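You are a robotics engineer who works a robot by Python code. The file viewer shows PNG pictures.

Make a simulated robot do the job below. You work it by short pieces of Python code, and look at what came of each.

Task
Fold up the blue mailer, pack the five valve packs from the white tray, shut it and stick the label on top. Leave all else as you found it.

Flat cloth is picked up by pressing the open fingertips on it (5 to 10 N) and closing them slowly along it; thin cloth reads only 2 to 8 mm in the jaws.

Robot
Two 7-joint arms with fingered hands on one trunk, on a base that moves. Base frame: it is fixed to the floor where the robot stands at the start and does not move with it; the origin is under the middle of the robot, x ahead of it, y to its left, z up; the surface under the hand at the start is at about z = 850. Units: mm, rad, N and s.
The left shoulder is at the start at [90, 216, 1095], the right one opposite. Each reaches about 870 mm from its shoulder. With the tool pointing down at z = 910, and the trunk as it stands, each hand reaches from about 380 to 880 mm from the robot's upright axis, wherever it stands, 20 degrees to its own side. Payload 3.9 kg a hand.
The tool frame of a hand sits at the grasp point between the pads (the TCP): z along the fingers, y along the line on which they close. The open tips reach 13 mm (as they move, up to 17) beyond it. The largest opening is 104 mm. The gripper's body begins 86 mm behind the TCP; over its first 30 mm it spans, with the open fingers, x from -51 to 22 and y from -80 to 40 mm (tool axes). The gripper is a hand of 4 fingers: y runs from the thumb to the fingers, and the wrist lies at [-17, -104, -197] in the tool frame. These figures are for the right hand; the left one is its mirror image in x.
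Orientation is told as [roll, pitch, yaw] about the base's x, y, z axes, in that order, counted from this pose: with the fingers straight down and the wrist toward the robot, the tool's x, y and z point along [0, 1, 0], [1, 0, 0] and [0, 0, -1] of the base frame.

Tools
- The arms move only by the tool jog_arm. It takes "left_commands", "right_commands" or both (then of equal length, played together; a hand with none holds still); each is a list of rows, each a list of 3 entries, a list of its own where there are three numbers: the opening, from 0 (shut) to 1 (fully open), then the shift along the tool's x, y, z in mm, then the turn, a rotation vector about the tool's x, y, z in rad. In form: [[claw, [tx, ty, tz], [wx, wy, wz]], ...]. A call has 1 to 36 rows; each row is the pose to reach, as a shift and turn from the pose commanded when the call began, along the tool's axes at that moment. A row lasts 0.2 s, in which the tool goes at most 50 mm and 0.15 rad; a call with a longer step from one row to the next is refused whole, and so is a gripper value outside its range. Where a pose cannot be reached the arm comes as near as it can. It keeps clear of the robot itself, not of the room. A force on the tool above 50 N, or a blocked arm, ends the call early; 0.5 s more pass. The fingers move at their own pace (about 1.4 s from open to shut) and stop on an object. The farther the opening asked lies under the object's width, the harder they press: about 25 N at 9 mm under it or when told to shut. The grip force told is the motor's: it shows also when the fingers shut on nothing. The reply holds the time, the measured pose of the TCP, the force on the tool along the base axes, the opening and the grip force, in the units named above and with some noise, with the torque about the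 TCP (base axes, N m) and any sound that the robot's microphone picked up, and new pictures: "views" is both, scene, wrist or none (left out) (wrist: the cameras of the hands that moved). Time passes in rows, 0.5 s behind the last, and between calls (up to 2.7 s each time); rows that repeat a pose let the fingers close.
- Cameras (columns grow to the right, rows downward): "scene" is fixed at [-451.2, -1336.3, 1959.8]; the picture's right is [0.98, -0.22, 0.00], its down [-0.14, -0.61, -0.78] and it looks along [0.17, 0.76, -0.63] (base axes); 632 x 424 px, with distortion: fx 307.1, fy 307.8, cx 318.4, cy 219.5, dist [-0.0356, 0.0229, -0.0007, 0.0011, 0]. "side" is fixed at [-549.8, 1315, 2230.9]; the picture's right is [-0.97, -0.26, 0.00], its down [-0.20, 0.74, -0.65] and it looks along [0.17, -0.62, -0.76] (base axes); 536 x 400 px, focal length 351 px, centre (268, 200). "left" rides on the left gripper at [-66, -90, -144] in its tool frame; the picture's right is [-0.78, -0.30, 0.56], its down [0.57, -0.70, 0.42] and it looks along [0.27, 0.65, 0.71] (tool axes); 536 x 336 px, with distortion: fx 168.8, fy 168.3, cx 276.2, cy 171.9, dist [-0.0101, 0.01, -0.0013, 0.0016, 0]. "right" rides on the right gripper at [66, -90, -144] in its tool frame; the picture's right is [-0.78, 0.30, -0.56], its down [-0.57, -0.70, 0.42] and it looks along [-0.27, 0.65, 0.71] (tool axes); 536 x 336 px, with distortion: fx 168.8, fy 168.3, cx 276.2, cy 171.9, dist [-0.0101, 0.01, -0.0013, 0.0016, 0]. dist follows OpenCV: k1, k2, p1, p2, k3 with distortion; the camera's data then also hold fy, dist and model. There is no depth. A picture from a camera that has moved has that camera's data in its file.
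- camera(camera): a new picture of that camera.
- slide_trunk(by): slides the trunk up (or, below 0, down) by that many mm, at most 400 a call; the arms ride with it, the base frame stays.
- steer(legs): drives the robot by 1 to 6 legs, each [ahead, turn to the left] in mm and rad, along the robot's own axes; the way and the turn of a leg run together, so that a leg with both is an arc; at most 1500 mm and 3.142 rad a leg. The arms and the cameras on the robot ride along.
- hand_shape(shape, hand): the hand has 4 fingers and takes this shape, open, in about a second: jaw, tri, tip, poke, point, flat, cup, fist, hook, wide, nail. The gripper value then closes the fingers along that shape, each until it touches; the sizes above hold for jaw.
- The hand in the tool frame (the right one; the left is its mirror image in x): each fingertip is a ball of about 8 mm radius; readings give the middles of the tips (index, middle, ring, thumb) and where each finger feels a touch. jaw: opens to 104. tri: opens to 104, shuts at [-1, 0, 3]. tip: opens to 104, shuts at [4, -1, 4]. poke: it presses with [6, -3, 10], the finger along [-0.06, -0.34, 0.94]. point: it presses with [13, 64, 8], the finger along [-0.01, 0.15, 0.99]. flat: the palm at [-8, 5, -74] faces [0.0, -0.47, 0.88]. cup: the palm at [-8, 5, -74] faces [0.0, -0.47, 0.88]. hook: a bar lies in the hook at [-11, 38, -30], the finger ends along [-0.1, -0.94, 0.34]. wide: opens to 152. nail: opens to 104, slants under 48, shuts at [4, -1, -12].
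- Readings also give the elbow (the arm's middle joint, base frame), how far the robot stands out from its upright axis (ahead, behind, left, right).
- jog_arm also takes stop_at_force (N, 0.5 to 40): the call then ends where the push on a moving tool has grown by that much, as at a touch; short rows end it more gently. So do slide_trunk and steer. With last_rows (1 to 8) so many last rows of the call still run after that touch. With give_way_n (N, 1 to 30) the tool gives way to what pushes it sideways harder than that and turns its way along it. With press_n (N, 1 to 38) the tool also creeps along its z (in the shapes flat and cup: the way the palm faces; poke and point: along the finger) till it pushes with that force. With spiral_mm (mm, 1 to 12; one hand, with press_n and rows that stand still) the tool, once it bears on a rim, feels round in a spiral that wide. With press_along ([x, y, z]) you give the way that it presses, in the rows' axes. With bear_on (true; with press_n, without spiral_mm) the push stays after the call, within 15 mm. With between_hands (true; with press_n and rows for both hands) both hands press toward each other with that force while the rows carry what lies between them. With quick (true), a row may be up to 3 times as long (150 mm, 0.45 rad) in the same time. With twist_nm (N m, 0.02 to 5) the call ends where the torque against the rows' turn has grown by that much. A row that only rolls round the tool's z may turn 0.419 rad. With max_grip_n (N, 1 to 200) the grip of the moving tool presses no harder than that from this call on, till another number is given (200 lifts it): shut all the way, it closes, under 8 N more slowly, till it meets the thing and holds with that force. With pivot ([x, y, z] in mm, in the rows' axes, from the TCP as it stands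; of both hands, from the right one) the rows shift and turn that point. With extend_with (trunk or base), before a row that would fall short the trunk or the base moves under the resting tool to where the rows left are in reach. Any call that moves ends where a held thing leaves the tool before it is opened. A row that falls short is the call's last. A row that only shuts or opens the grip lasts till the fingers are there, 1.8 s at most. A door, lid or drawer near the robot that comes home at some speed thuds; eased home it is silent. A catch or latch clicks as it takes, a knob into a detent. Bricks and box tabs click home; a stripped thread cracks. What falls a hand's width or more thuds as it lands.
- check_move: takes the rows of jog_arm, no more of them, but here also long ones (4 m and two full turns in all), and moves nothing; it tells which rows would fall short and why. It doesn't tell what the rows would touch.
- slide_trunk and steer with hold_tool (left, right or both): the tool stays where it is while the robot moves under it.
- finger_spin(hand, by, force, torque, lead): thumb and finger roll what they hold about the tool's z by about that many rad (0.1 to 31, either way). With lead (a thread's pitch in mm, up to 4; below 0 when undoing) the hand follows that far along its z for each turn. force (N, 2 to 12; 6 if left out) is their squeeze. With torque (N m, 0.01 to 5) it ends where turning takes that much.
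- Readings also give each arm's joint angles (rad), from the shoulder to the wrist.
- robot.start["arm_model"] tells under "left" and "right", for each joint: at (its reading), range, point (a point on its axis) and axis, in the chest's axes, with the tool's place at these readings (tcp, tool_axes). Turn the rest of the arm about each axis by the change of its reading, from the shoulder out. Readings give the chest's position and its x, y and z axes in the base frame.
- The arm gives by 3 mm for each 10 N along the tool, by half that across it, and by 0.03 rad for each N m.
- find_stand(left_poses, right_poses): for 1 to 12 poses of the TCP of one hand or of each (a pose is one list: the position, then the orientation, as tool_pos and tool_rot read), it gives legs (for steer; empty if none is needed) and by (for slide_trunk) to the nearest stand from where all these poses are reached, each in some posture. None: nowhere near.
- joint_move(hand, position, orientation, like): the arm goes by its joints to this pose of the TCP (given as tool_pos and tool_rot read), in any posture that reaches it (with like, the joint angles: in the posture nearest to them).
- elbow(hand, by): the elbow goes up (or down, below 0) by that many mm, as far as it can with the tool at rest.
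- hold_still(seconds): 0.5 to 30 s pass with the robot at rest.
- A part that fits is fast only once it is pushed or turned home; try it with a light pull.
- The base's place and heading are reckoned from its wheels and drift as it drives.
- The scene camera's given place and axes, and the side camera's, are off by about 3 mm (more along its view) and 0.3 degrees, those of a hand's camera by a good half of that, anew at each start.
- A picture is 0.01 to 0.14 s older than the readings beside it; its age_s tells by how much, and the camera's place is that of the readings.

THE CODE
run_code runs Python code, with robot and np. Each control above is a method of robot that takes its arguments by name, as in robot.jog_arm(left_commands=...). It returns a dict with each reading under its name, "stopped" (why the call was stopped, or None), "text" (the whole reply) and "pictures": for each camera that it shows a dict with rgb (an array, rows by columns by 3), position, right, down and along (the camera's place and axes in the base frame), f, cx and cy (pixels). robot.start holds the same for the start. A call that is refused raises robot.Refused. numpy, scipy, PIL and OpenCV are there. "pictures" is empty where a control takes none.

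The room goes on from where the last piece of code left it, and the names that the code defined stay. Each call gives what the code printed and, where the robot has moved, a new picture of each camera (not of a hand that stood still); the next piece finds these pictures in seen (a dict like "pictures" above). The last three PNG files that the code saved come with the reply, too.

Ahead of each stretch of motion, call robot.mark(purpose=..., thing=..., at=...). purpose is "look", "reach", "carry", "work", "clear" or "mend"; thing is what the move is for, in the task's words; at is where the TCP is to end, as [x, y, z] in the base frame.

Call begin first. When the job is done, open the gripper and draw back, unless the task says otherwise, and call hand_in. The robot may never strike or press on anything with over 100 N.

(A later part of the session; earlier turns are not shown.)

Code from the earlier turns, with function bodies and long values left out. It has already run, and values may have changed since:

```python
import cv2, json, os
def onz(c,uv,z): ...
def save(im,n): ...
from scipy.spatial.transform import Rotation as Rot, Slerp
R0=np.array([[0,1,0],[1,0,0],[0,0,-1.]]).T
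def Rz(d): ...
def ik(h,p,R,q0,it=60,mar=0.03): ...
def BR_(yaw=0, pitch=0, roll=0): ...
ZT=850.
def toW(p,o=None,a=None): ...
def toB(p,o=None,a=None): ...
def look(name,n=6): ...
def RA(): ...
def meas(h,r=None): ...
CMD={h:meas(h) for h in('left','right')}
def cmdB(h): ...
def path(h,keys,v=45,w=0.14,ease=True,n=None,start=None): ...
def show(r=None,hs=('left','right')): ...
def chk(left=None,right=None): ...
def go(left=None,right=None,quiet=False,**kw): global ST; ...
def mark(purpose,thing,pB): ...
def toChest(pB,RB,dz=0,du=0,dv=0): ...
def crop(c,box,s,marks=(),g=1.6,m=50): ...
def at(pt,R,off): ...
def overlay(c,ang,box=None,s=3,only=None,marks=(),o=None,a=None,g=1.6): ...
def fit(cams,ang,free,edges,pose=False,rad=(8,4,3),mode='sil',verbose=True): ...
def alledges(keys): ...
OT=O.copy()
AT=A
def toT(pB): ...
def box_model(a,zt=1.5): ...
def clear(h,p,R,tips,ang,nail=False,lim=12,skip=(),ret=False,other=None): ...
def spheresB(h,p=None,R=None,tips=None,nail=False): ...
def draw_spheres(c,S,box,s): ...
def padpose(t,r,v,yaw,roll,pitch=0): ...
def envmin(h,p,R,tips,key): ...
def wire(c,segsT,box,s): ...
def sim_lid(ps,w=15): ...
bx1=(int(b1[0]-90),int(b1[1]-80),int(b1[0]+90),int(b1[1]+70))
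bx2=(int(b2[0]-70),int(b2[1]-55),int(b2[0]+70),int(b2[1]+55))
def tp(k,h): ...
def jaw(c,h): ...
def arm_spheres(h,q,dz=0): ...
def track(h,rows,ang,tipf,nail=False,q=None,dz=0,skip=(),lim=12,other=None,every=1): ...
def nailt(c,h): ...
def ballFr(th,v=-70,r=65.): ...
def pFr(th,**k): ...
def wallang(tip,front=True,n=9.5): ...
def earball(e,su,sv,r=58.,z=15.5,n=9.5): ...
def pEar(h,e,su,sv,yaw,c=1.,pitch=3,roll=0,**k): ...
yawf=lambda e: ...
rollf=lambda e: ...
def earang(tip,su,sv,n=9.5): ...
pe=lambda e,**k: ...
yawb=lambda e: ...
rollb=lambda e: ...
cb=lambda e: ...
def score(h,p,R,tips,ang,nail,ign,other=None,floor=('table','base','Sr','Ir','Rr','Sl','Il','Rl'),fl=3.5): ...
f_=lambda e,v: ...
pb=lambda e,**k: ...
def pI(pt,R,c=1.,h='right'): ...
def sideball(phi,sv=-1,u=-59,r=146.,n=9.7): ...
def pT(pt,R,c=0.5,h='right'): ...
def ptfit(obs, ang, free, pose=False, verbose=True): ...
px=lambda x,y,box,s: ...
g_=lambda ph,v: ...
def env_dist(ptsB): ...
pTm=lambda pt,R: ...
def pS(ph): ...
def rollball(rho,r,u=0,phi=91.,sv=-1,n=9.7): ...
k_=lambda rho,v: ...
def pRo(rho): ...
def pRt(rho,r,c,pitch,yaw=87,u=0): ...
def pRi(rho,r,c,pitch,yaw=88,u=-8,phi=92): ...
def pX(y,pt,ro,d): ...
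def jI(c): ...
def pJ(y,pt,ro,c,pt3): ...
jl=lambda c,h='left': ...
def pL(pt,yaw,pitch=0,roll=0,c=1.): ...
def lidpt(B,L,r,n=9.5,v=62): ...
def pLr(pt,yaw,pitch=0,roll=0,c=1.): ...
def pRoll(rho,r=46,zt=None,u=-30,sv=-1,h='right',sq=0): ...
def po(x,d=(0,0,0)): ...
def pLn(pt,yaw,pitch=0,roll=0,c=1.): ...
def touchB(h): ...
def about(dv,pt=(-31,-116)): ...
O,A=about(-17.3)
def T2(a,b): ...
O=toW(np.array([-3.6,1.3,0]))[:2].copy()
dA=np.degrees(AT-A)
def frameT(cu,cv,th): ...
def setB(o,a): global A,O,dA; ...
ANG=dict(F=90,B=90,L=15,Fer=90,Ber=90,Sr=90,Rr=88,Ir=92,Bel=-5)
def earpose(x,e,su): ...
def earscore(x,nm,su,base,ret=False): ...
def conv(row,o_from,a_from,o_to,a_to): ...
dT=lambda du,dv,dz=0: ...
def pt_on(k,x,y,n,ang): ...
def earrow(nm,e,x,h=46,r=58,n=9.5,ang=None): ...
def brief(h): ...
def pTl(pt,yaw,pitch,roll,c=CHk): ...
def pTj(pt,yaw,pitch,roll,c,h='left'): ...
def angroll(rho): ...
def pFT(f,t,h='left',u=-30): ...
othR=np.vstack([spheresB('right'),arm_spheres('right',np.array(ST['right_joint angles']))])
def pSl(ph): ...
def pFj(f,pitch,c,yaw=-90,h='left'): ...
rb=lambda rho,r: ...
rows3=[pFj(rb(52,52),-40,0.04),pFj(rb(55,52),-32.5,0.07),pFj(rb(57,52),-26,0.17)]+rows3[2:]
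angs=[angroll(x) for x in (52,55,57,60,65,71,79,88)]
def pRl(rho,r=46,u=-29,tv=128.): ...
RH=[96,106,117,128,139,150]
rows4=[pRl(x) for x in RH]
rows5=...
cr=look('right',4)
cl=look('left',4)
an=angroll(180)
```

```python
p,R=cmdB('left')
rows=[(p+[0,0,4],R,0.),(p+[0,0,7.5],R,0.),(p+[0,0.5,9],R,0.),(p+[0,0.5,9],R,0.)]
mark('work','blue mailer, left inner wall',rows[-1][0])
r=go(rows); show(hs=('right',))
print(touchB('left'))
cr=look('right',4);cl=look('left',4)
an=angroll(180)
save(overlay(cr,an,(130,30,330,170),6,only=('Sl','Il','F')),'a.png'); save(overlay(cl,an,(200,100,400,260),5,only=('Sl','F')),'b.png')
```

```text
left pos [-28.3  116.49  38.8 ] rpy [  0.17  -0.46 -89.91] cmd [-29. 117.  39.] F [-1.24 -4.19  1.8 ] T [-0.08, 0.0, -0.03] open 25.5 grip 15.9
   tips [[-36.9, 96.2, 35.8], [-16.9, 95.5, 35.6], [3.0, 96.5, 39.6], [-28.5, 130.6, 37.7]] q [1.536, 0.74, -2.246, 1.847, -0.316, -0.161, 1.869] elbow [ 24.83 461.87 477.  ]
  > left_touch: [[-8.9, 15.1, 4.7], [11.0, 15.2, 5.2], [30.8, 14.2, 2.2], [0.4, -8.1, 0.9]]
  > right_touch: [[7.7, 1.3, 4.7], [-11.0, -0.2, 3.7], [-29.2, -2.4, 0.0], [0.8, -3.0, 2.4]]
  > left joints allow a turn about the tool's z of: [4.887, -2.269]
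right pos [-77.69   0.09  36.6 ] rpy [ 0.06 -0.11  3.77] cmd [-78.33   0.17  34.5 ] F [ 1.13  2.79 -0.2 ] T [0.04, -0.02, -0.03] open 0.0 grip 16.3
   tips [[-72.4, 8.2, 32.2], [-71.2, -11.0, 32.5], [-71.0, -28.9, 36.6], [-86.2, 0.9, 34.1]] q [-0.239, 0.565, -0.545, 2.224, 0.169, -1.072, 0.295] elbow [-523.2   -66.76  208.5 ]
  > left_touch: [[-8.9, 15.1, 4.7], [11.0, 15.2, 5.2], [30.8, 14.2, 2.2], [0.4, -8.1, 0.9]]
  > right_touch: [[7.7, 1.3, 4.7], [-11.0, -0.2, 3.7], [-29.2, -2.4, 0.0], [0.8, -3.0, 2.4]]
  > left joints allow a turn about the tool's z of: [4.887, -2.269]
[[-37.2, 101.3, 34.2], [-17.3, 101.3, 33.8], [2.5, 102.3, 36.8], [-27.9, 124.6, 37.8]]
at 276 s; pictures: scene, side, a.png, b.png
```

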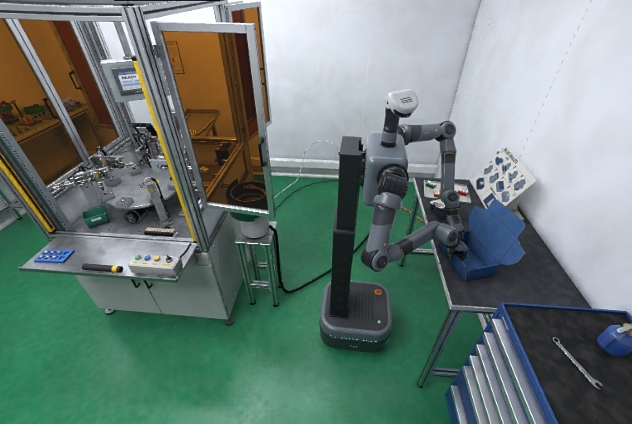

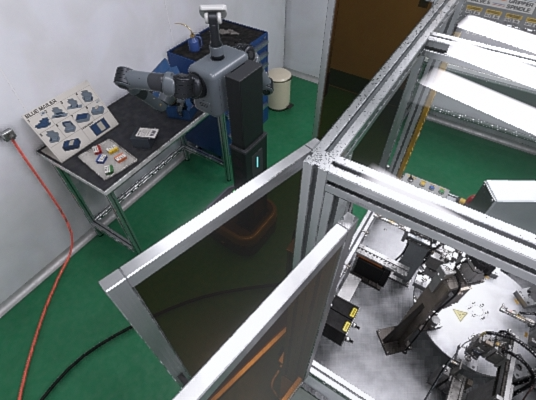

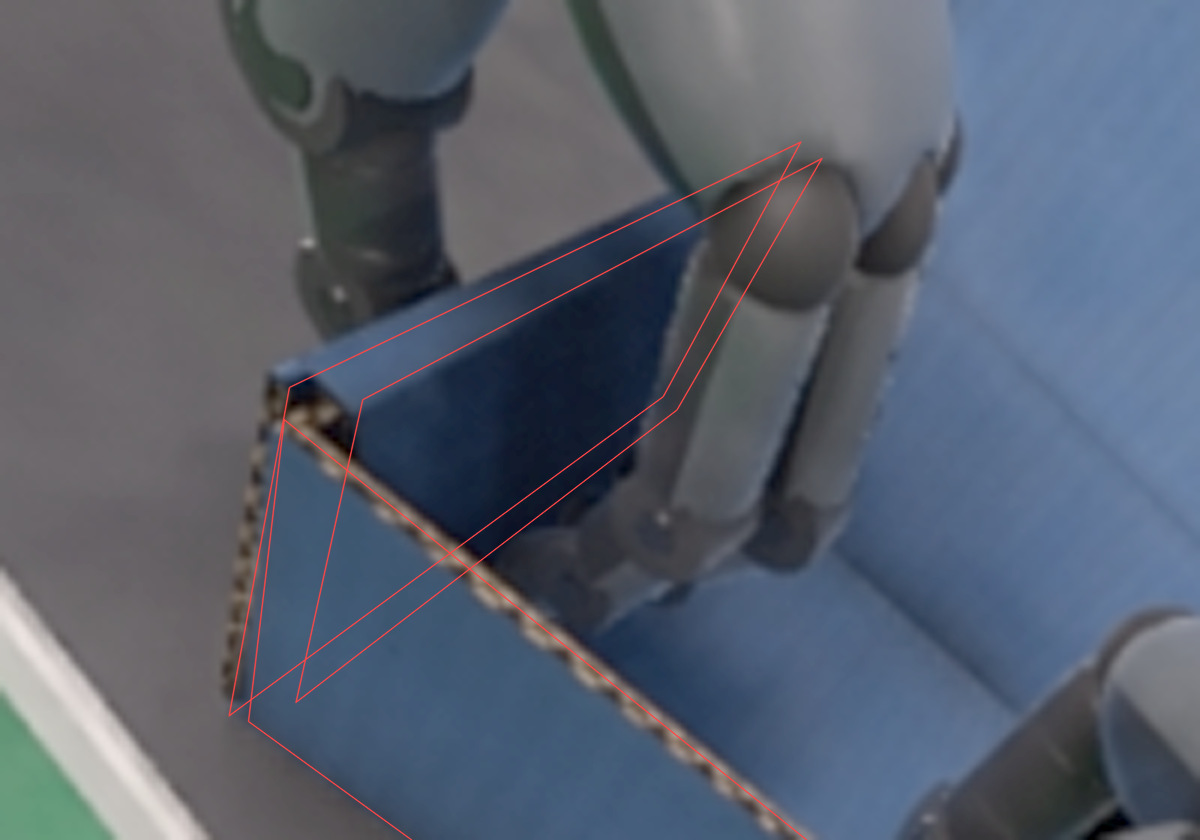

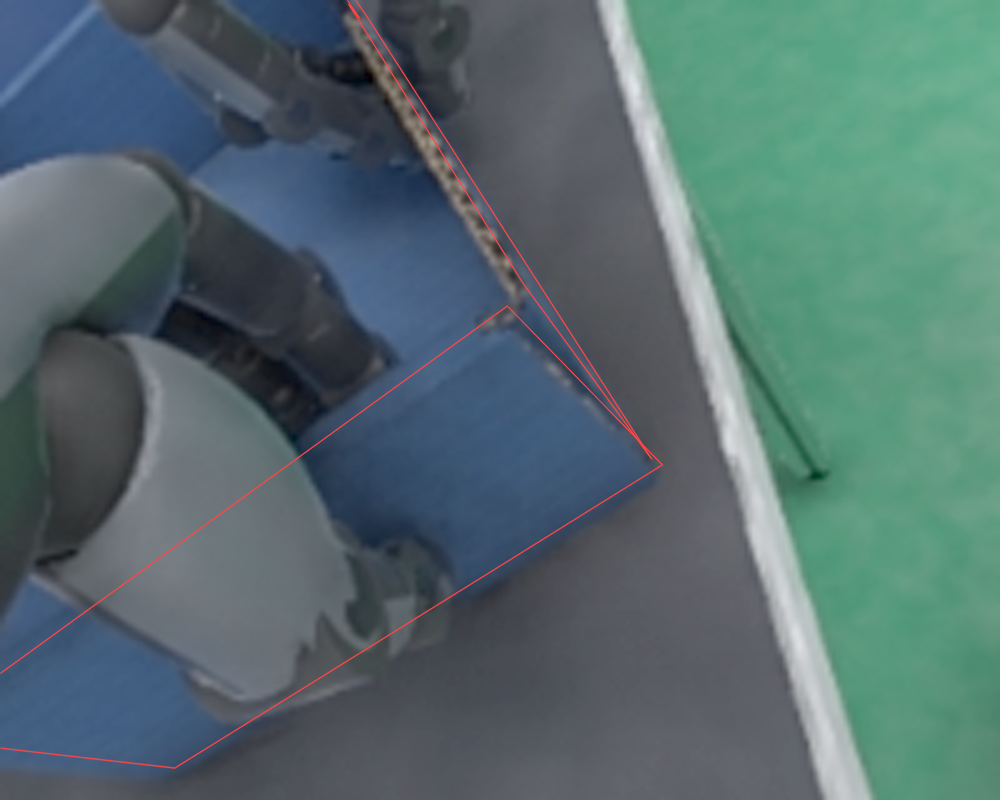

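```python
p,R=cmdB('left')
rows=[(p+[0,-0.5,0.5*k],BR_(-90,-3.5*k,0),0.) for k in (1,2,3)]+[(p+[0,-0.5,1.5],BR_(-90,-10.5,0),0.)]
mark('mend','blue mailer, left inner wall',rows[-1][0])
r=go(rows,max_grip_n=26); show(hs=('right',))
print(touchB('left'))
cr=look('right',4);cl=look('left',4)
an=angroll(180)
save(overlay(cr,an,(130,30,330,170),6,only=('Sl','Il','F')),'a.png'); save(overlay(cl,an,(200,100,400,260),5,only=('Sl','F')),'b.png')
```

```text
left pos [-28.08 117.89  38.3 ] rpy [  0.17 -10.49 -89.79] cmd [-29.  116.5  40.5] F [0.73 2.99 0.1 ] T [0.02, -0.0, 0.0] open 15.4 grip 24.8
   tips [[-35.8, 104.4, 37.7], [-17.3, 103.6, 39.6], [2.7, 103.5, 41.2], [-27.6, 125.2, 36.6]] q [1.194, 0.911, -1.958, 1.84, -0.536, -0.12, 1.768] elbow [  8.03 539.84 411.9 ]
  > left_touch: [[-7.6, 8.2, 2.0], [10.9, 7.9, 1.4], [31.1, 9.4, -1.7], [-0.5, -2.1, 1.5]]
  > right_touch: [[7.2, 0.9, 3.8], [-11.0, 0.1, 3.9], [-28.9, -1.2, 0.5], [0.2, -3.6, 2.4]]
  > left joints allow a turn about the tool's z of: [5.411, -2.618]
right pos [-77.51  -2.11  37.  ] rpy [ 0.   -0.06  3.77] cmd [-78.33   0.17  34.5 ] F [-0.44 -3.6   1.6 ] T [0.02, -0.02, -0.03] open 0.0 grip 16.7
   tips [[-72.2, 6.0, 32.6], [-71.1, -13.2, 32.9], [-70.8, -31.1, 37.0], [-86.6, -2.9, 34.6]] q [-0.239, 0.569, -0.541, 2.224, 0.169, -1.073, 0.295] elbow [-526.1   -66.83  207.7 ]
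  > left_touch: [[-7.6, 8.2, 2.0], [10.9, 7.9, 1.4], [31.1, 9.4, -1.7], [-0.5, -2.1, 1.5]]
  > right_touch: [[7.2, 0.9, 3.8], [-11.0, 0.1, 3.9], [-28.9, -1.2, 0.5], [0.2, -3.6, 2.4]]
  > left joints allow a turn about the tool's z of: [5.411, -2.618]
[[-35.6, 109.4, 37.8], [-17.2, 109.9, 38.4], [3.0, 109.1, 41.8], [-28.6, 119.7, 36.4]]
at 278 s; pictures: scene, left, side, a.png, b.png
```

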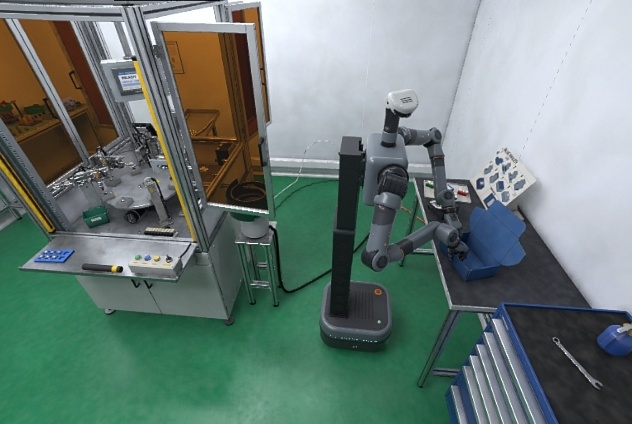

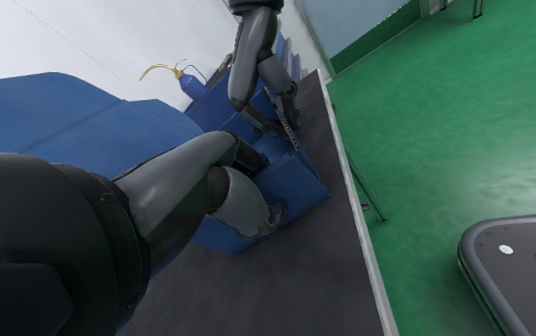

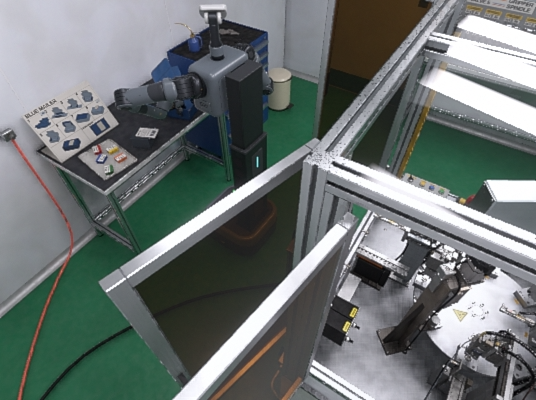

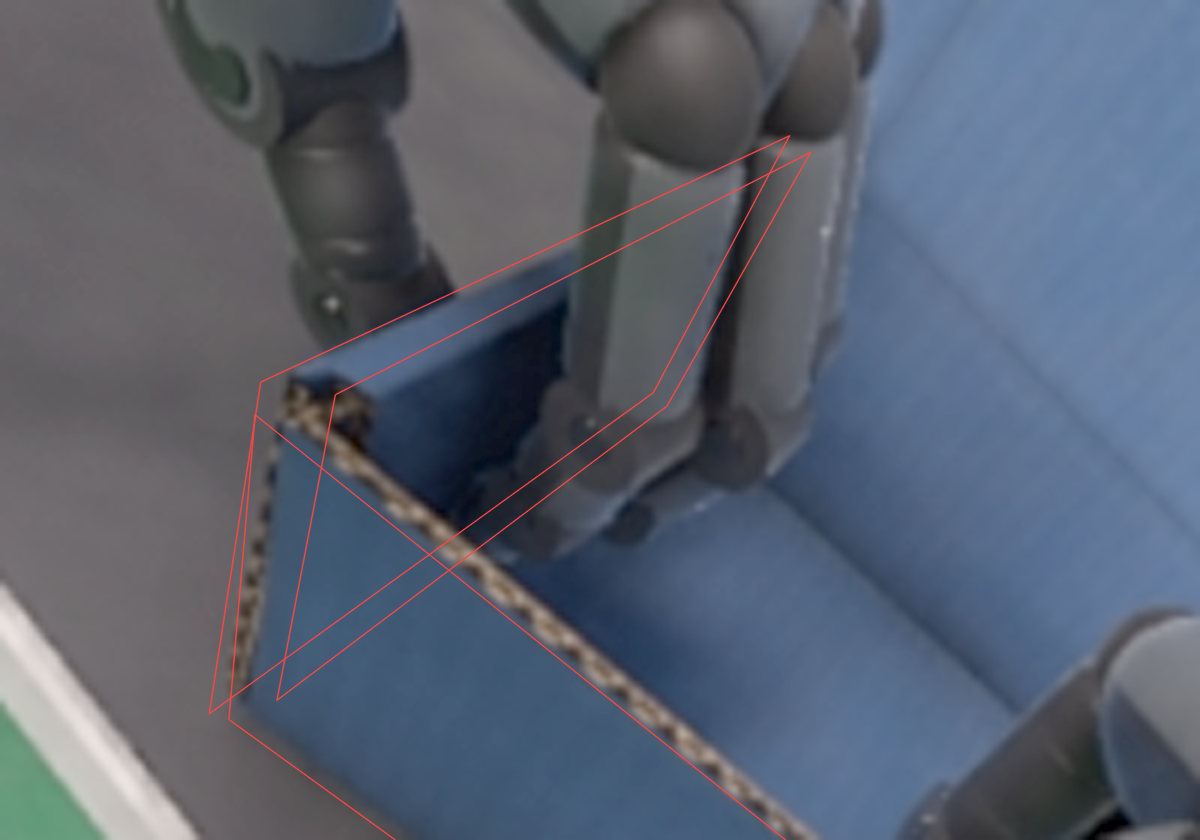

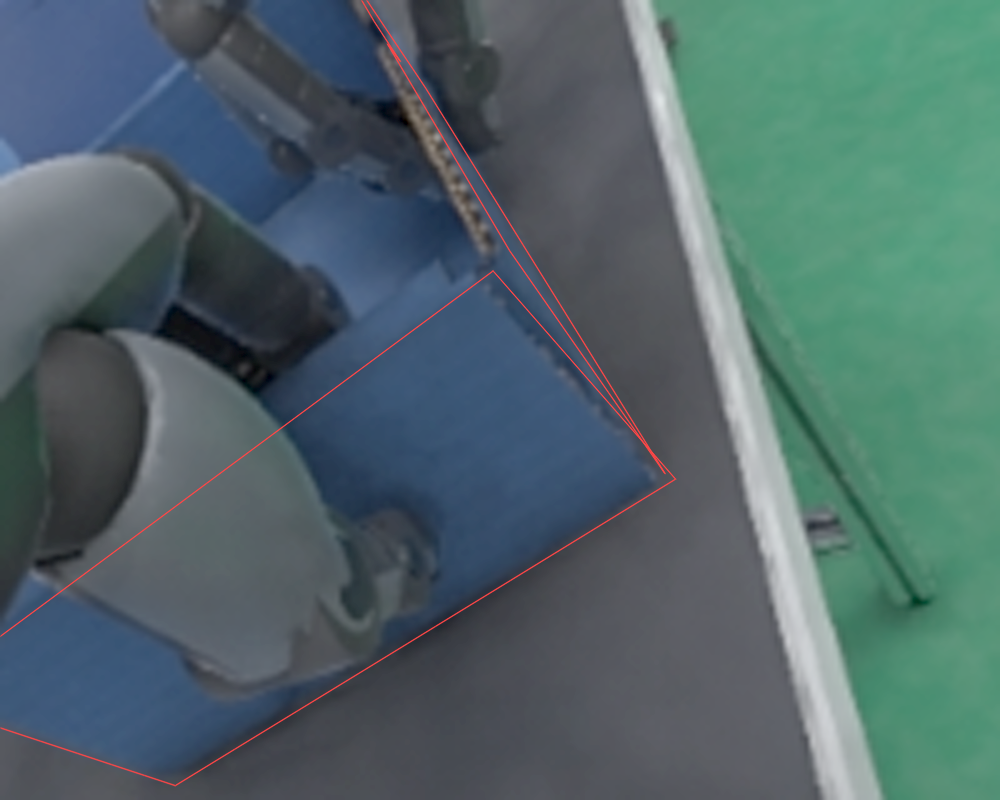

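```python
p=np.array([-28.5,116.,40.5])
rows=[(p+[0,-0.4*k,-0.9*k],BR_(-90,-10.5+3.7*k,0),0.) for k in (1,2,3,4,5)]
mark('work','blue mailer, left inner wall',rows[-1][0])
r=go(rows); show(hs=('right',))
print(touchB('left'))
cr=look('right',4);cl=look('left',4)
an=angroll(180)
save(overlay(cr,an,(130,30,330,170),6,only=('Sl','Il','F')),'a.png'); save(overlay(cl,an,(200,100,400,260),5,only=('Sl','F')),'b.png')
```

```text
left pos [-29.51 115.31  37.4 ] rpy [  0.11   7.39 -89.97] cmd [-28.5 114.   36. ] F [1.26 6.19 8.4 ] T [-0.13, 0.01, 0.1] open 12.1 grip 25.1
   tips [[-38.1, 104.7, 32.9], [-18.6, 103.4, 34.2], [1.4, 102.2, 37.0], [-28.5, 125.1, 37.9]] q [1.728, 0.574, -2.388, 1.826, -0.126, -0.124, 1.915] elbow [ 20.06 405.31 517.2 ]
  > left_touch: [[-8.2, 5.1, 2.9], [11.1, 5.4, 2.4], [31.4, 6.1, -0.2], [0.7, -5.0, 0.5]]
  > right_touch: [[8.5, 1.3, 4.3], [-10.4, -1.2, 3.8], [-29.6, -1.9, 0.6], [-0.5, -3.7, 2.4]]
  > left joints allow a turn about the tool's z of: [3.316, -1.92]
  > heard: click, click
right pos [-78.31  -2.4   36.3 ] rpy [-0.11 -0.06  3.77] cmd [-78.33   0.17  34.5 ] F [-1.06 -6.09  1.  ] T [-0.01, -0.04, -0.01] open 0.0 grip 16.3
   tips [[-73.0, 5.7, 31.9], [-72.5, -13.3, 32.7], [-71.6, -31.4, 36.4], [-87.4, -3.2, 33.9]] q [-0.239, 0.569, -0.539, 2.22, 0.169, -1.072, 0.293] elbow [-524.6   -67.65  207.9 ]
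  > left_touch: [[-8.2, 5.1, 2.9], [11.1, 5.4, 2.4], [31.4, 6.1, -0.2], [0.7, -5.0, 0.5]]
  > right_touch: [[8.5, 1.3, 4.3], [-10.4, -1.2, 3.8], [-29.6, -1.9, 0.6], [-0.5, -3.7, 2.4]]
  > left joints allow a turn about the tool's z of: [3.316, -1.92]
  > heard: click, click
[[-37.7, 110.6, 33.9], [-18.4, 110.3, 34.3], [1.9, 109.2, 36.9], [-28.8, 120.3, 37.5]]
at 279 s; pictures: scene, left, side, a.png, b.png
```

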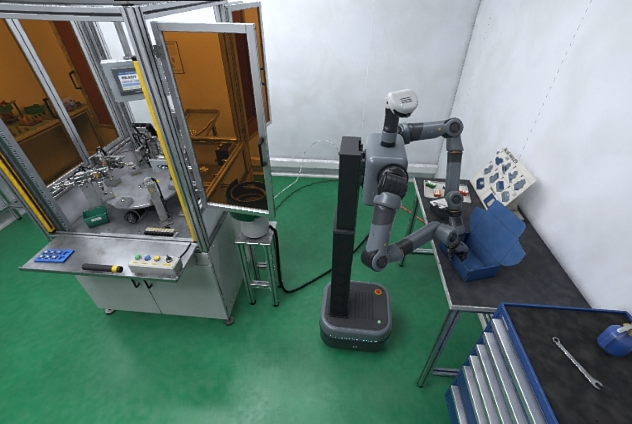

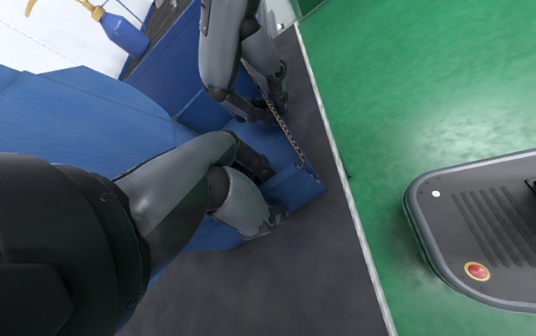

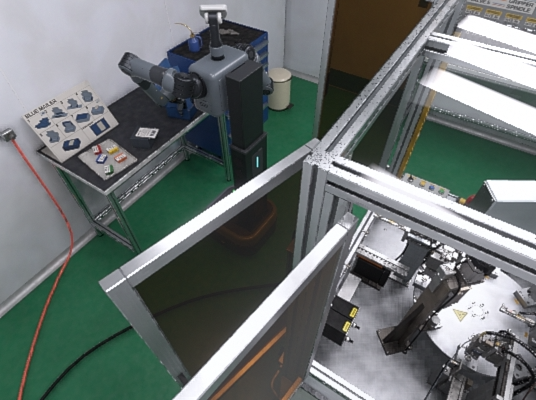

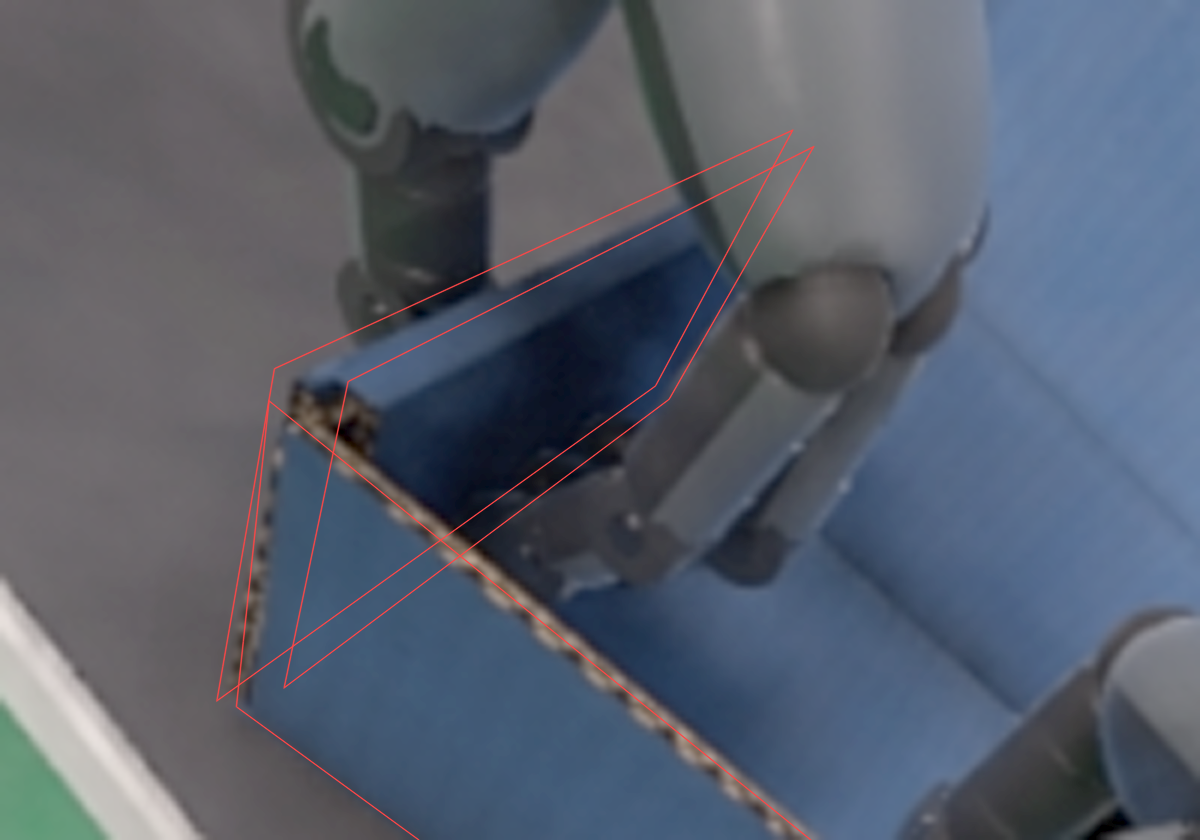

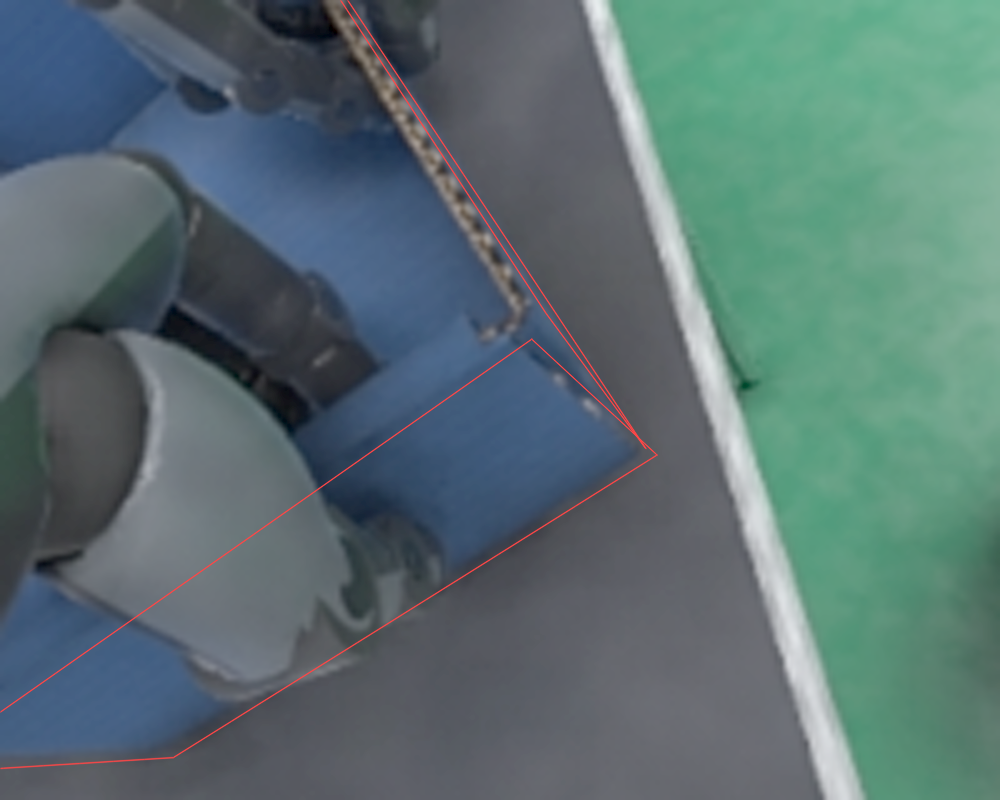

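```python
ST=robot.hold_still(seconds=1.0); print([l for l in ST['text'].split('\n') if 'heard' in l])
p,R=cmdB('left')
mark('clear','blue mailer, left wall',p+[0,1,2])
r=go([(p+[0,1,1],R,0.2),(p+[0,1.5,2],R,0.4),(p+[0,1.5,2],R,0.4)])
cr=look('right',4);cl=look('left',4);c1=look('scene',8);c2=look('side',8)
ANG.update(Sl=90,Rl=90,Il=90,Fel=90,Bel=90,Rr=90,Ir=90)
save(crop(cr,(130,30,330,170),6,g=2),'a.png')
save(np.hstack([crop(c1,(415,172,480,212),11,g=1.2),crop(c2,(72,133,137,183),11,g=1.2)[:440]]),'b.png')
```

```text
[]
left pos [-29.41 115.2   36.  ] rpy [  0.11   7.73 -90.02] cmd [-28.5 115.5  38. ] F [ 0.4  0.1 -0.7] T [-0.04, 0.01, 0.01] open 28.7 grip 0.1
   tips [[-38.8, 94.2, 29.4], [-18.1, 92.3, 29.9], [1.8, 93.6, 32.7], [-28.7, 138.7, 37.6]] q [1.731, 0.571, -2.393, 1.827, -0.122, -0.12, 1.915] elbow [ 20.17 406.51 517.1 ]
  > right_touch: [[8.6, 0.9, 3.7], [-10.9, -0.8, 4.1], [-28.7, -1.8, -0.3], [0.4, -2.4, 2.2]]
  > left joints allow a turn about the tool's z of: [3.316, -1.92]
at 281 s; pictures: scene, left, side, a.png, b.png
```

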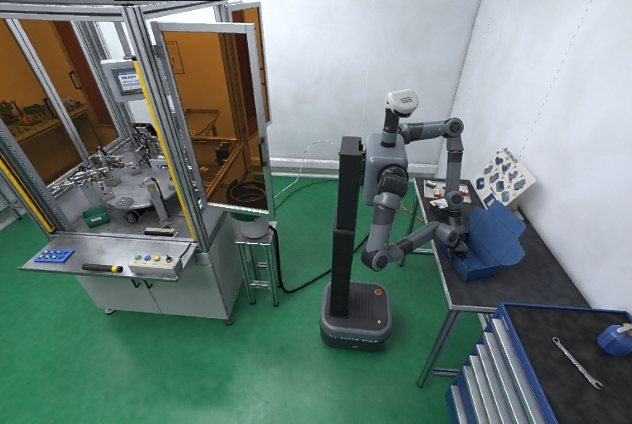

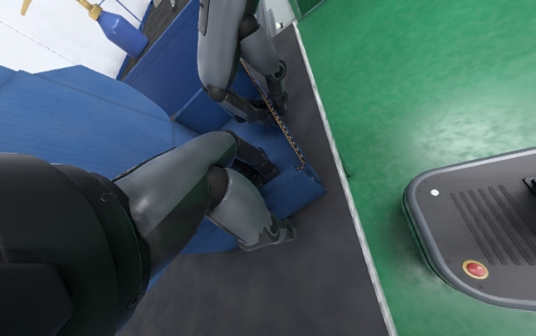

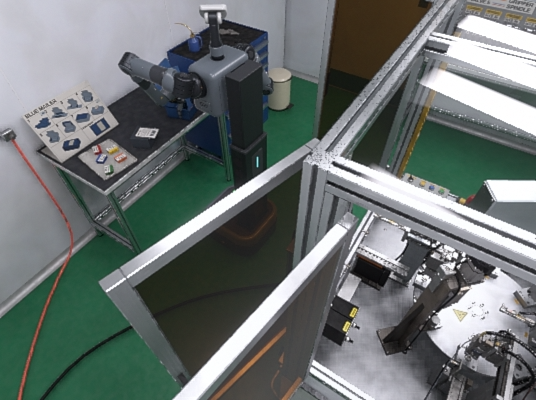

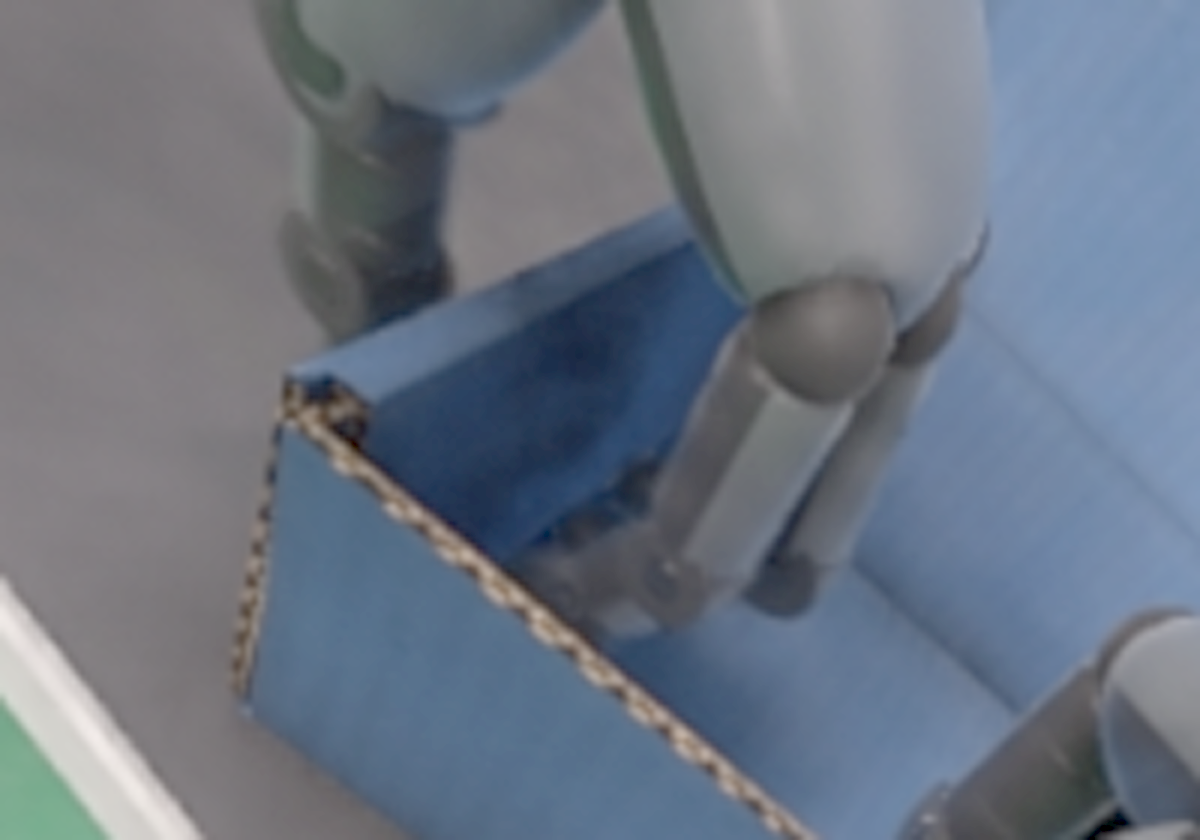

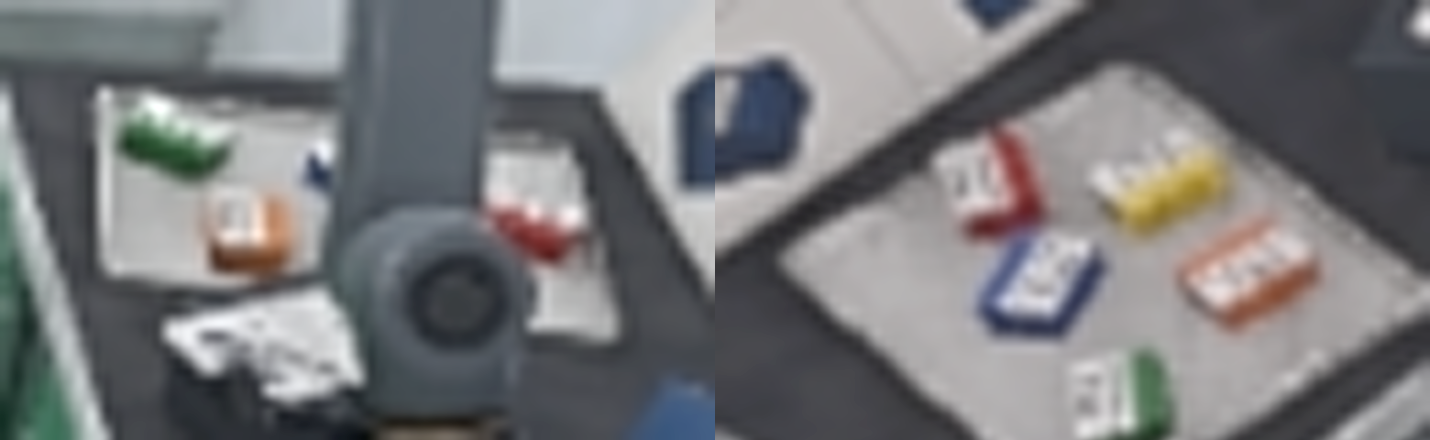

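```python
c2=look('side',16)
bxT=(72,133,142,195); save(crop(c2,bxT,15,g=1.1),'a.png')
an,o,a=fit([cr,c1,c2],ANG,['L','B','F'],alledges(['L','T','Dr','Dl','F','Sr'])+[('Sl',0)],pose=True,rad=(5,3,3))
setB(o,a); ANG.update(an); print(toT(np.zeros(3)),-dA)
```

```text
{'L': -5.8, 'B': 83.5, 'F': 85.5} n [44, 96, 34] med 0.25 ('pose', array([ 0.93, -1.98]), np.float64(-1.01))
[-59.79 -43.89   0.  ] 17.019100370230692
at 281 s; pictures: a.png
```

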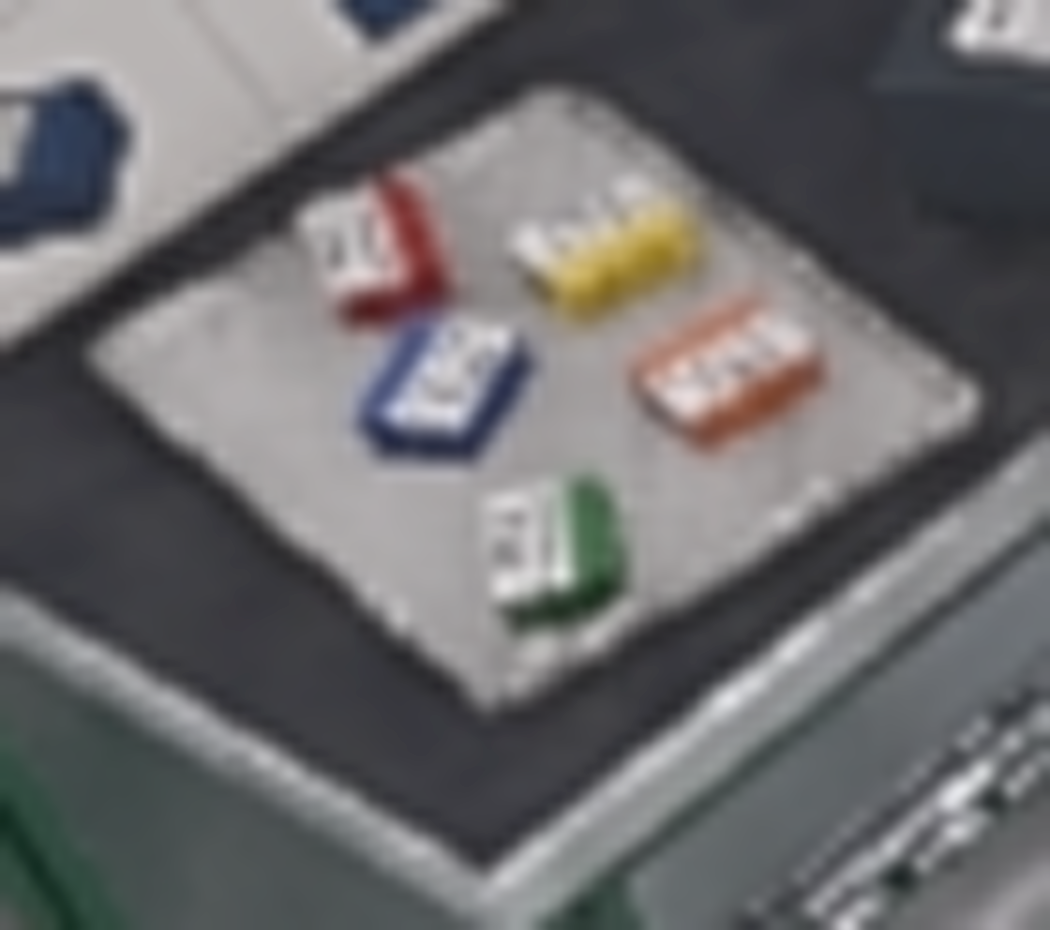

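```python
def Tpt(c,x,y,z,box,s): return toB(onz(c,px(x,y,box,s)[None],ZT+z)[0],OT,AT)[:2]
for nm,pts,z in (('tray',[(85,352),(555,82),(985,400),(490,715)],8),('orange',[(632,362),(755,292),(815,345),(695,420)],25),('blue',[(358,405),(420,310),(520,325),(465,430)],25),
    ('green',[(480,490),(595,472),(610,580),(490,600)],25),('red',[(295,210),(395,168),(432,262),(330,300)],25),('yellow',[(505,235),(635,170),(690,220),(560,288)],25)):
    q=np.array([Tpt(c2,x,y,z,bxT,15) for x,y in pts]); e=np.roll(q,-1,0)-q
    print(nm,q.round(0).tolist(),'c',q.mean(0).round(0),'len',np.linalg.norm(e,axis=1).round(0),'dir',np.degrees(np.arctan2(e[:,1],e[:,0])).round(0))
print(ST['left_joint angles'],ST['chest position'],ST['trunk travel left (down, up)'])
```

```text
tray [[145.0, 664.0], [120.0, 458.0], [-164.0, 496.0], [-137.0, 709.0]] c [ -9. 582.] len [208. 287. 215. 286.] dir [-97. 172.  83.  -9.]
orange [[-54.0, 564.0], [-63.0, 511.0], [-105.0, 519.0], [-99.0, 573.0]] c [-80. 542.] len [53. 43. 53. 45.] dir [-99. 169.  83. -11.]
blue [[14.0, 636.0], [36.0, 588.0], [-2.0, 573.0], [-31.0, 623.0]] c [  4. 605.] len [53. 41. 58. 46.] dir [ -65. -159.  120.   16.]
green [[-61.0, 641.0], [-89.0, 612.0], [-138.0, 647.0], [-110.0, 678.0]] c [-100.  645.] len [41. 60. 42. 61.] dir [-134.  144.   47.  -37.]
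red [[123.0, 575.0], [111.0, 538.0], [55.0, 567.0], [70.0, 602.0]] c [ 90. 571.] len [40. 63. 39. 60.] dir [-108.  153.   67.  -27.]
yellow [[43.0, 541.0], [31.0, 487.0], [-10.0, 496.0], [2.0, 550.0]] c [ 17. 519.] len [55. 42. 55. 43.] dir [-103.  168.   78.  -12.]
[1.731, 0.571, -2.393, 1.827, -0.122, -0.12, 1.915] [63.1, -168.8, 1306.2] [-758.0, 182.0]
at 281 s; pictures: none, as the robot has not moved
```

```python
PK={'orange':[-80,542,-8],'yellow':[17,519,-12],'blue':[4,605,28],'red':[90,571,63],'green':[-100,645,53]}  # centre u,v (T), closing direction
def Trow(p,yaw,pitch=0,roll=0,c=1.): return conv((np.array(p,float),BR_(yaw,pitch,roll),c),OT,AT,O,A)
O_5,A_5=O.copy(),A; O_6,A_6=frameT(10,85,0)
CMD['left']=meas('left')
p,R=cmdB('left')
keys=[(p+[0,0,45],R,0.4),(p+[-4,14,88],BR_(-84,3),0.45),Trow([-95,300,165],-25,0,0,0.6),Trow([-25,540,150],18,0,0,0.7),Trow([-2,598,120],28,0,0,0.7)]
rowsL=path('left',keys,v=48,w=0.14); n=len(rowsL); print(n)
pR_B,RR_B=cmdB('right'); RR_B=RR_B
w1=toW(pR_B); w2=toW(np.array([pR_B[0],pR_B[1],pR_B[2]+1.5]),O_6,A_6)
ss=np.clip((np.arange(n)+1-5)/(n-5),0,1); ss=0.5-0.5*np.cos(np.pi*ss)
FR_=[]; rowsR=[]
for s in ss:
    a=A_5+(A_6-A_5)*s; w=w1+(w2-w1)*s; o=w[:2]-Rz(np.degrees(a))[:2,:2]@pR_B[:2]; FR_.append((o,a))
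    rowsR.append((toB(w)+[0,0,1.5*min(1,s*5)-1.5*s],Rz(np.degrees(a-A_5)-3*s)@RR_B,0.))
qL=np.array(ST['left_joint angles']); qR=np.array(ST['right_joint angles'])
for i,(o,a) in enumerate(FR_):
    rl=conv(rowsL[i],O_5,A_5,o,a); rr=conv(rowsR[i],O_5,A_5,o,a); setB(o,a)
    P,_=box_model(ANG); pts=np.vstack([np.vstack([np.linspace(v[j],v[(j+1)%len(v)],8) for j in range(len(v))]) for v in P.values()])
    ed={k:round(float(v.min())) for k,v in env_dist(pts).items() if k in('dispenser','sheet')}
    qL,e1,_=ik('left',*toChest(rl[0],rl[1]),qL); qR,e2,_=ik('right',*toChest(rr[0],rr[1]),qR)
    print(i,toT(rl[0]).round(),ed,qL.round(1),qR.round(1),round(e1),round(e2),'|',clear('left',rl[0],rl[1],jaw(rl[2],'left'),ANG,lim=25,other=spheresB('right',rr[0],rr[1])))
    setB(O_5,A_5)
chk(rowsL,rowsR)
```

```text
16
0 [-125.   58.   59.] {'dispenser': 167, 'sheet': 245} [ 1.8  0.6 -2.4  1.9 -0.1 -0.1  1.9] [-0.2  0.6 -0.5  2.2  0.2 -1.1  0.3] 0 0 | index_tip/Il:15 middle_tip/Il:15 ring_tip/Il:15 thumb_tip/Sl:16 thumb_tip/Fel:19 index_tip/Fel:19 middle_tip/Fel:19
1 [-128.   61.  104.] {'dispenser': 167, 'sheet': 245} [ 1.9  0.7 -2.4  2.  -0.1 -0.1  2. ] [-0.2  0.6 -0.5  2.2  0.2 -1.1  0.3] 0 0 | middle_tip/Il:19 middle_tip/Rl:19 index_tip/Il:20 index_tip/Rl:20 ring_tip/Il:22 ring_tip/Rl:22 middle_tip/Sl:25
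2 [-134.   80.  131.] {'dispenser': 167, 'sheet': 245} [ 2.   0.8 -2.4  2.1 -0.1 -0.2  2. ] [-0.2  0.6 -0.5  2.2  0.2 -1.1  0.3] 0 0 | 
3 [-133.  112.  143.] {'dispenser': 167, 'sheet': 245} [ 2.   0.9 -2.5  2.2 -0.1 -0.3  2. ] [-0.2  0.6 -0.5  2.2  0.2 -1.1  0.3] 0 0 | 
4 [-127.  154.  152.] {'dispenser': 167, 'sheet': 245} [ 2.   1.1 -2.5  2.3  0.  -0.4  1.8] [-0.2  0.6 -0.5  2.2  0.2 -1.1  0.3] 0 0 | 
5 [-118.  198.  159.] {'dispenser': 166, 'sheet': 241} [ 1.9  1.3 -2.5  2.4  0.2 -0.4  1.6] [-0.2  0.6 -0.6  2.2  0.2 -1.1  0.3] 0 0 | 
6 [-108.  242.  163.] {'dispenser': 163, 'sheet': 231} [ 1.9  1.5 -2.5  2.4  0.2 -0.4  1.5] [-0.2  0.5 -0.6  2.2  0.1 -1.1  0.3] 0 0 | 
7 [-98. 286. 165.] {'dispenser': 159, 'sheet': 215} [ 1.9  1.6 -2.5  2.4  0.3 -0.5  1.4] [-0.2  0.5 -0.6  2.2  0.1 -1.1  0.4] 0 0 | 
8 [-88. 329. 165.] {'dispenser': 154, 'sheet': 195} [ 1.9  1.8 -2.5  2.4  0.3 -0.5  1.4] [-0.2  0.4 -0.6  2.1 -0.  -1.2  0.4] 0 0 | 
9 [-77. 372. 164.] {'dispenser': 148, 'sheet': 172} [ 1.8  1.8 -2.5  2.4  0.4 -0.5  1.4] [-0.1  0.3 -0.7  2.1 -0.1 -1.2  0.5] 0 0 | 
10 [-65. 415. 162.] {'dispenser': 137, 'sheet': 149} [ 1.8  1.9 -2.5  2.3  0.4 -0.5  1.4] [-0.1  0.3 -0.7  2.  -0.2 -1.2  0.6] 0 0 | 
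11 [-52. 458. 159.] {'dispenser': 118, 'sheet': 127} [ 1.8  1.9 -2.5  2.2  0.5 -0.5  1.5] [-0.   0.2 -0.7  1.9 -0.2 -1.2  0.6] 0 0 | 
12 [-39. 501. 155.] {'dispenser': 103, 'sheet': 108} [ 1.8  1.9 -2.5  2.1  0.5 -0.5  1.5] [-0.   0.1 -0.8  1.9 -0.3 -1.3  0.7] 0 0 | 
13 [-25. 541. 150.] {'dispenser': 94, 'sheet': 94} [ 1.8  1.8 -2.5  2.   0.5 -0.5  1.6] [ 0.   0.1 -0.8  1.8 -0.3 -1.3  0.7] 0 0 | 
14 [-10. 580. 132.] {'dispenser': 88, 'sheet': 85} [ 1.7  1.7 -2.5  1.9  0.5 -0.5  1.8] [ 0.   0.1 -0.8  1.8 -0.4 -1.3  0.7] 0 0 | 
15 [ -2. 598. 120.] {'dispenser': 86, 'sheet': 82} [ 1.7  1.7 -2.5  1.8  0.5 -0.4  1.8] [ 0.   0.1 -0.8  1.8 -0.4 -1.3  0.8] 0 0 | 
16 rows: every row is in reach
left fingertips at the last pose, as now bent (base frame): [[766.0, 142.0, 967.0], [764.0, 162.0, 967.0], [758.0, 182.0, 972.0], [711.0, 141.0, 968.0]]
right fingertips at the last pose, as now bent (base frame): [[528.0, -320.0, 883.0], [522.0, -337.0, 883.0], [516.0, -355.0, 887.0], [512.0, -322.0, 884.0]]
at 281 s; pictures: scene, side
```

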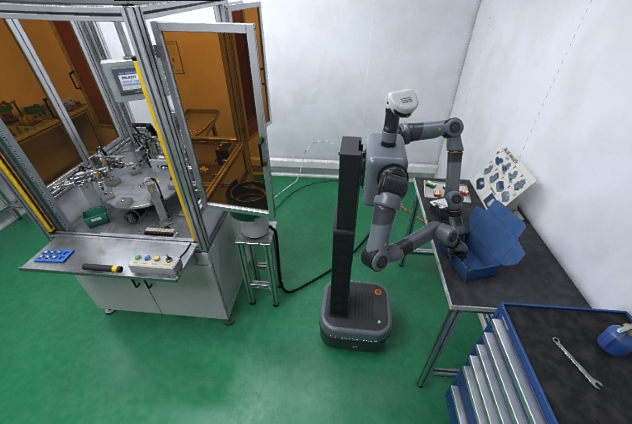

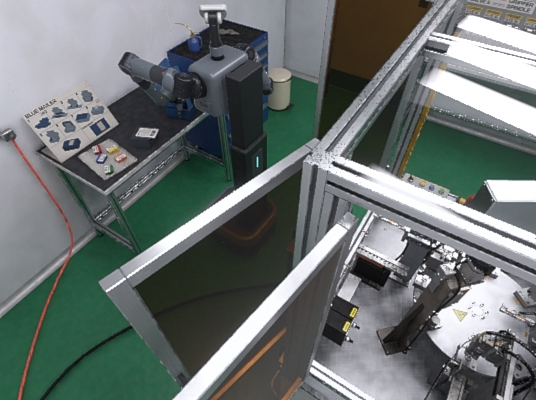

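```python
print(ST['clock'],len(rowsL),len(rowsR),cmdB('left')[0],rowsL[0][0])
mark('reach','valve pack (blue)',rowsL[-1][0])
r=go(rowsL,rowsR,quiet=True)
setB(O_6,A_6); show()
c1=look('scene',8);c2=look('side',8);cr=look('right',2);cl=look('left',6)
an,o,a=fit([cr,c1,c2],ANG,['L','B','F'],alledges(['L','T','Dr','Dl','F','Sr','Sl']),pose=True,rad=(10,5,3))
save(np.hstack([overlay(c1,an,bx1,4,o=o,a=a)[:600],cv2.resize(overlay(c2,an,bx2,5,o=o,a=a),(764,600))]),'a.png')
save(overlay(cr,an,None,2,o=o,a=a),'b.png'); save(crop(cl,(0,0,536,336),2,g=1.3),'c.png')
```

```text
281.2 16 16 [-32.4  116.63  36.  ] [-32.4  116.63  58.76]
left pos [-10.46 512.46 121.2 ] rpy [ 0.17  0.17 28.16] cmd [-12. 513. 120.] F [0.26 0.5  0.6 ] T [-0.02, 0.02, -0.01] open 73.7 grip 0.0
   tips [[33.2, 523.4, 117.1], [23.1, 543.0, 115.9], [12.4, 562.5, 120.5], [-50.3, 492.0, 118.8]] q [1.401, 1.721, -2.147, 1.841, 0.621, -0.51, 1.677] elbow [-388.26  502.55  527.5 ]
right pos [-76.08   0.44  38.2 ] rpy [-0.23 -0.23  2.03] cmd [-79.29   0.74  36.  ] F [ 0.28 -0.23  0.3 ] T [0.02, -0.04, -0.03] open 0.0 grip 15.9
   tips [[-70.5, 8.3, 33.8], [-70.6, -10.7, 34.7], [-71.1, -29.1, 39.1], [-85.2, -0.1, 35.8]] q [0.183, 0.237, -0.897, 1.82, -0.227, -1.34, 0.937] elbow [-426.55 -257.59  175.1 ]
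  > right_touch: [[8.0, 1.9, 4.2], [-10.6, 0.0, 3.9], [-29.0, -1.4, 0.0], [-0.8, -3.0, 2.1]]
  > left joints allow a turn about the tool's z of: [0.524, -2.618]
  > right joints allow a turn about the tool's z of: [0.698, -4.363]
{'L': -10.8, 'B': 86.5, 'F': 86.0} n [64, 89, 90] med 0.44 ('pose', array([ 1.8 , -2.54]), np.float64(-2.14))
at 286 s; pictures: scene, right, left, side, a.png, b.png, c.png
```

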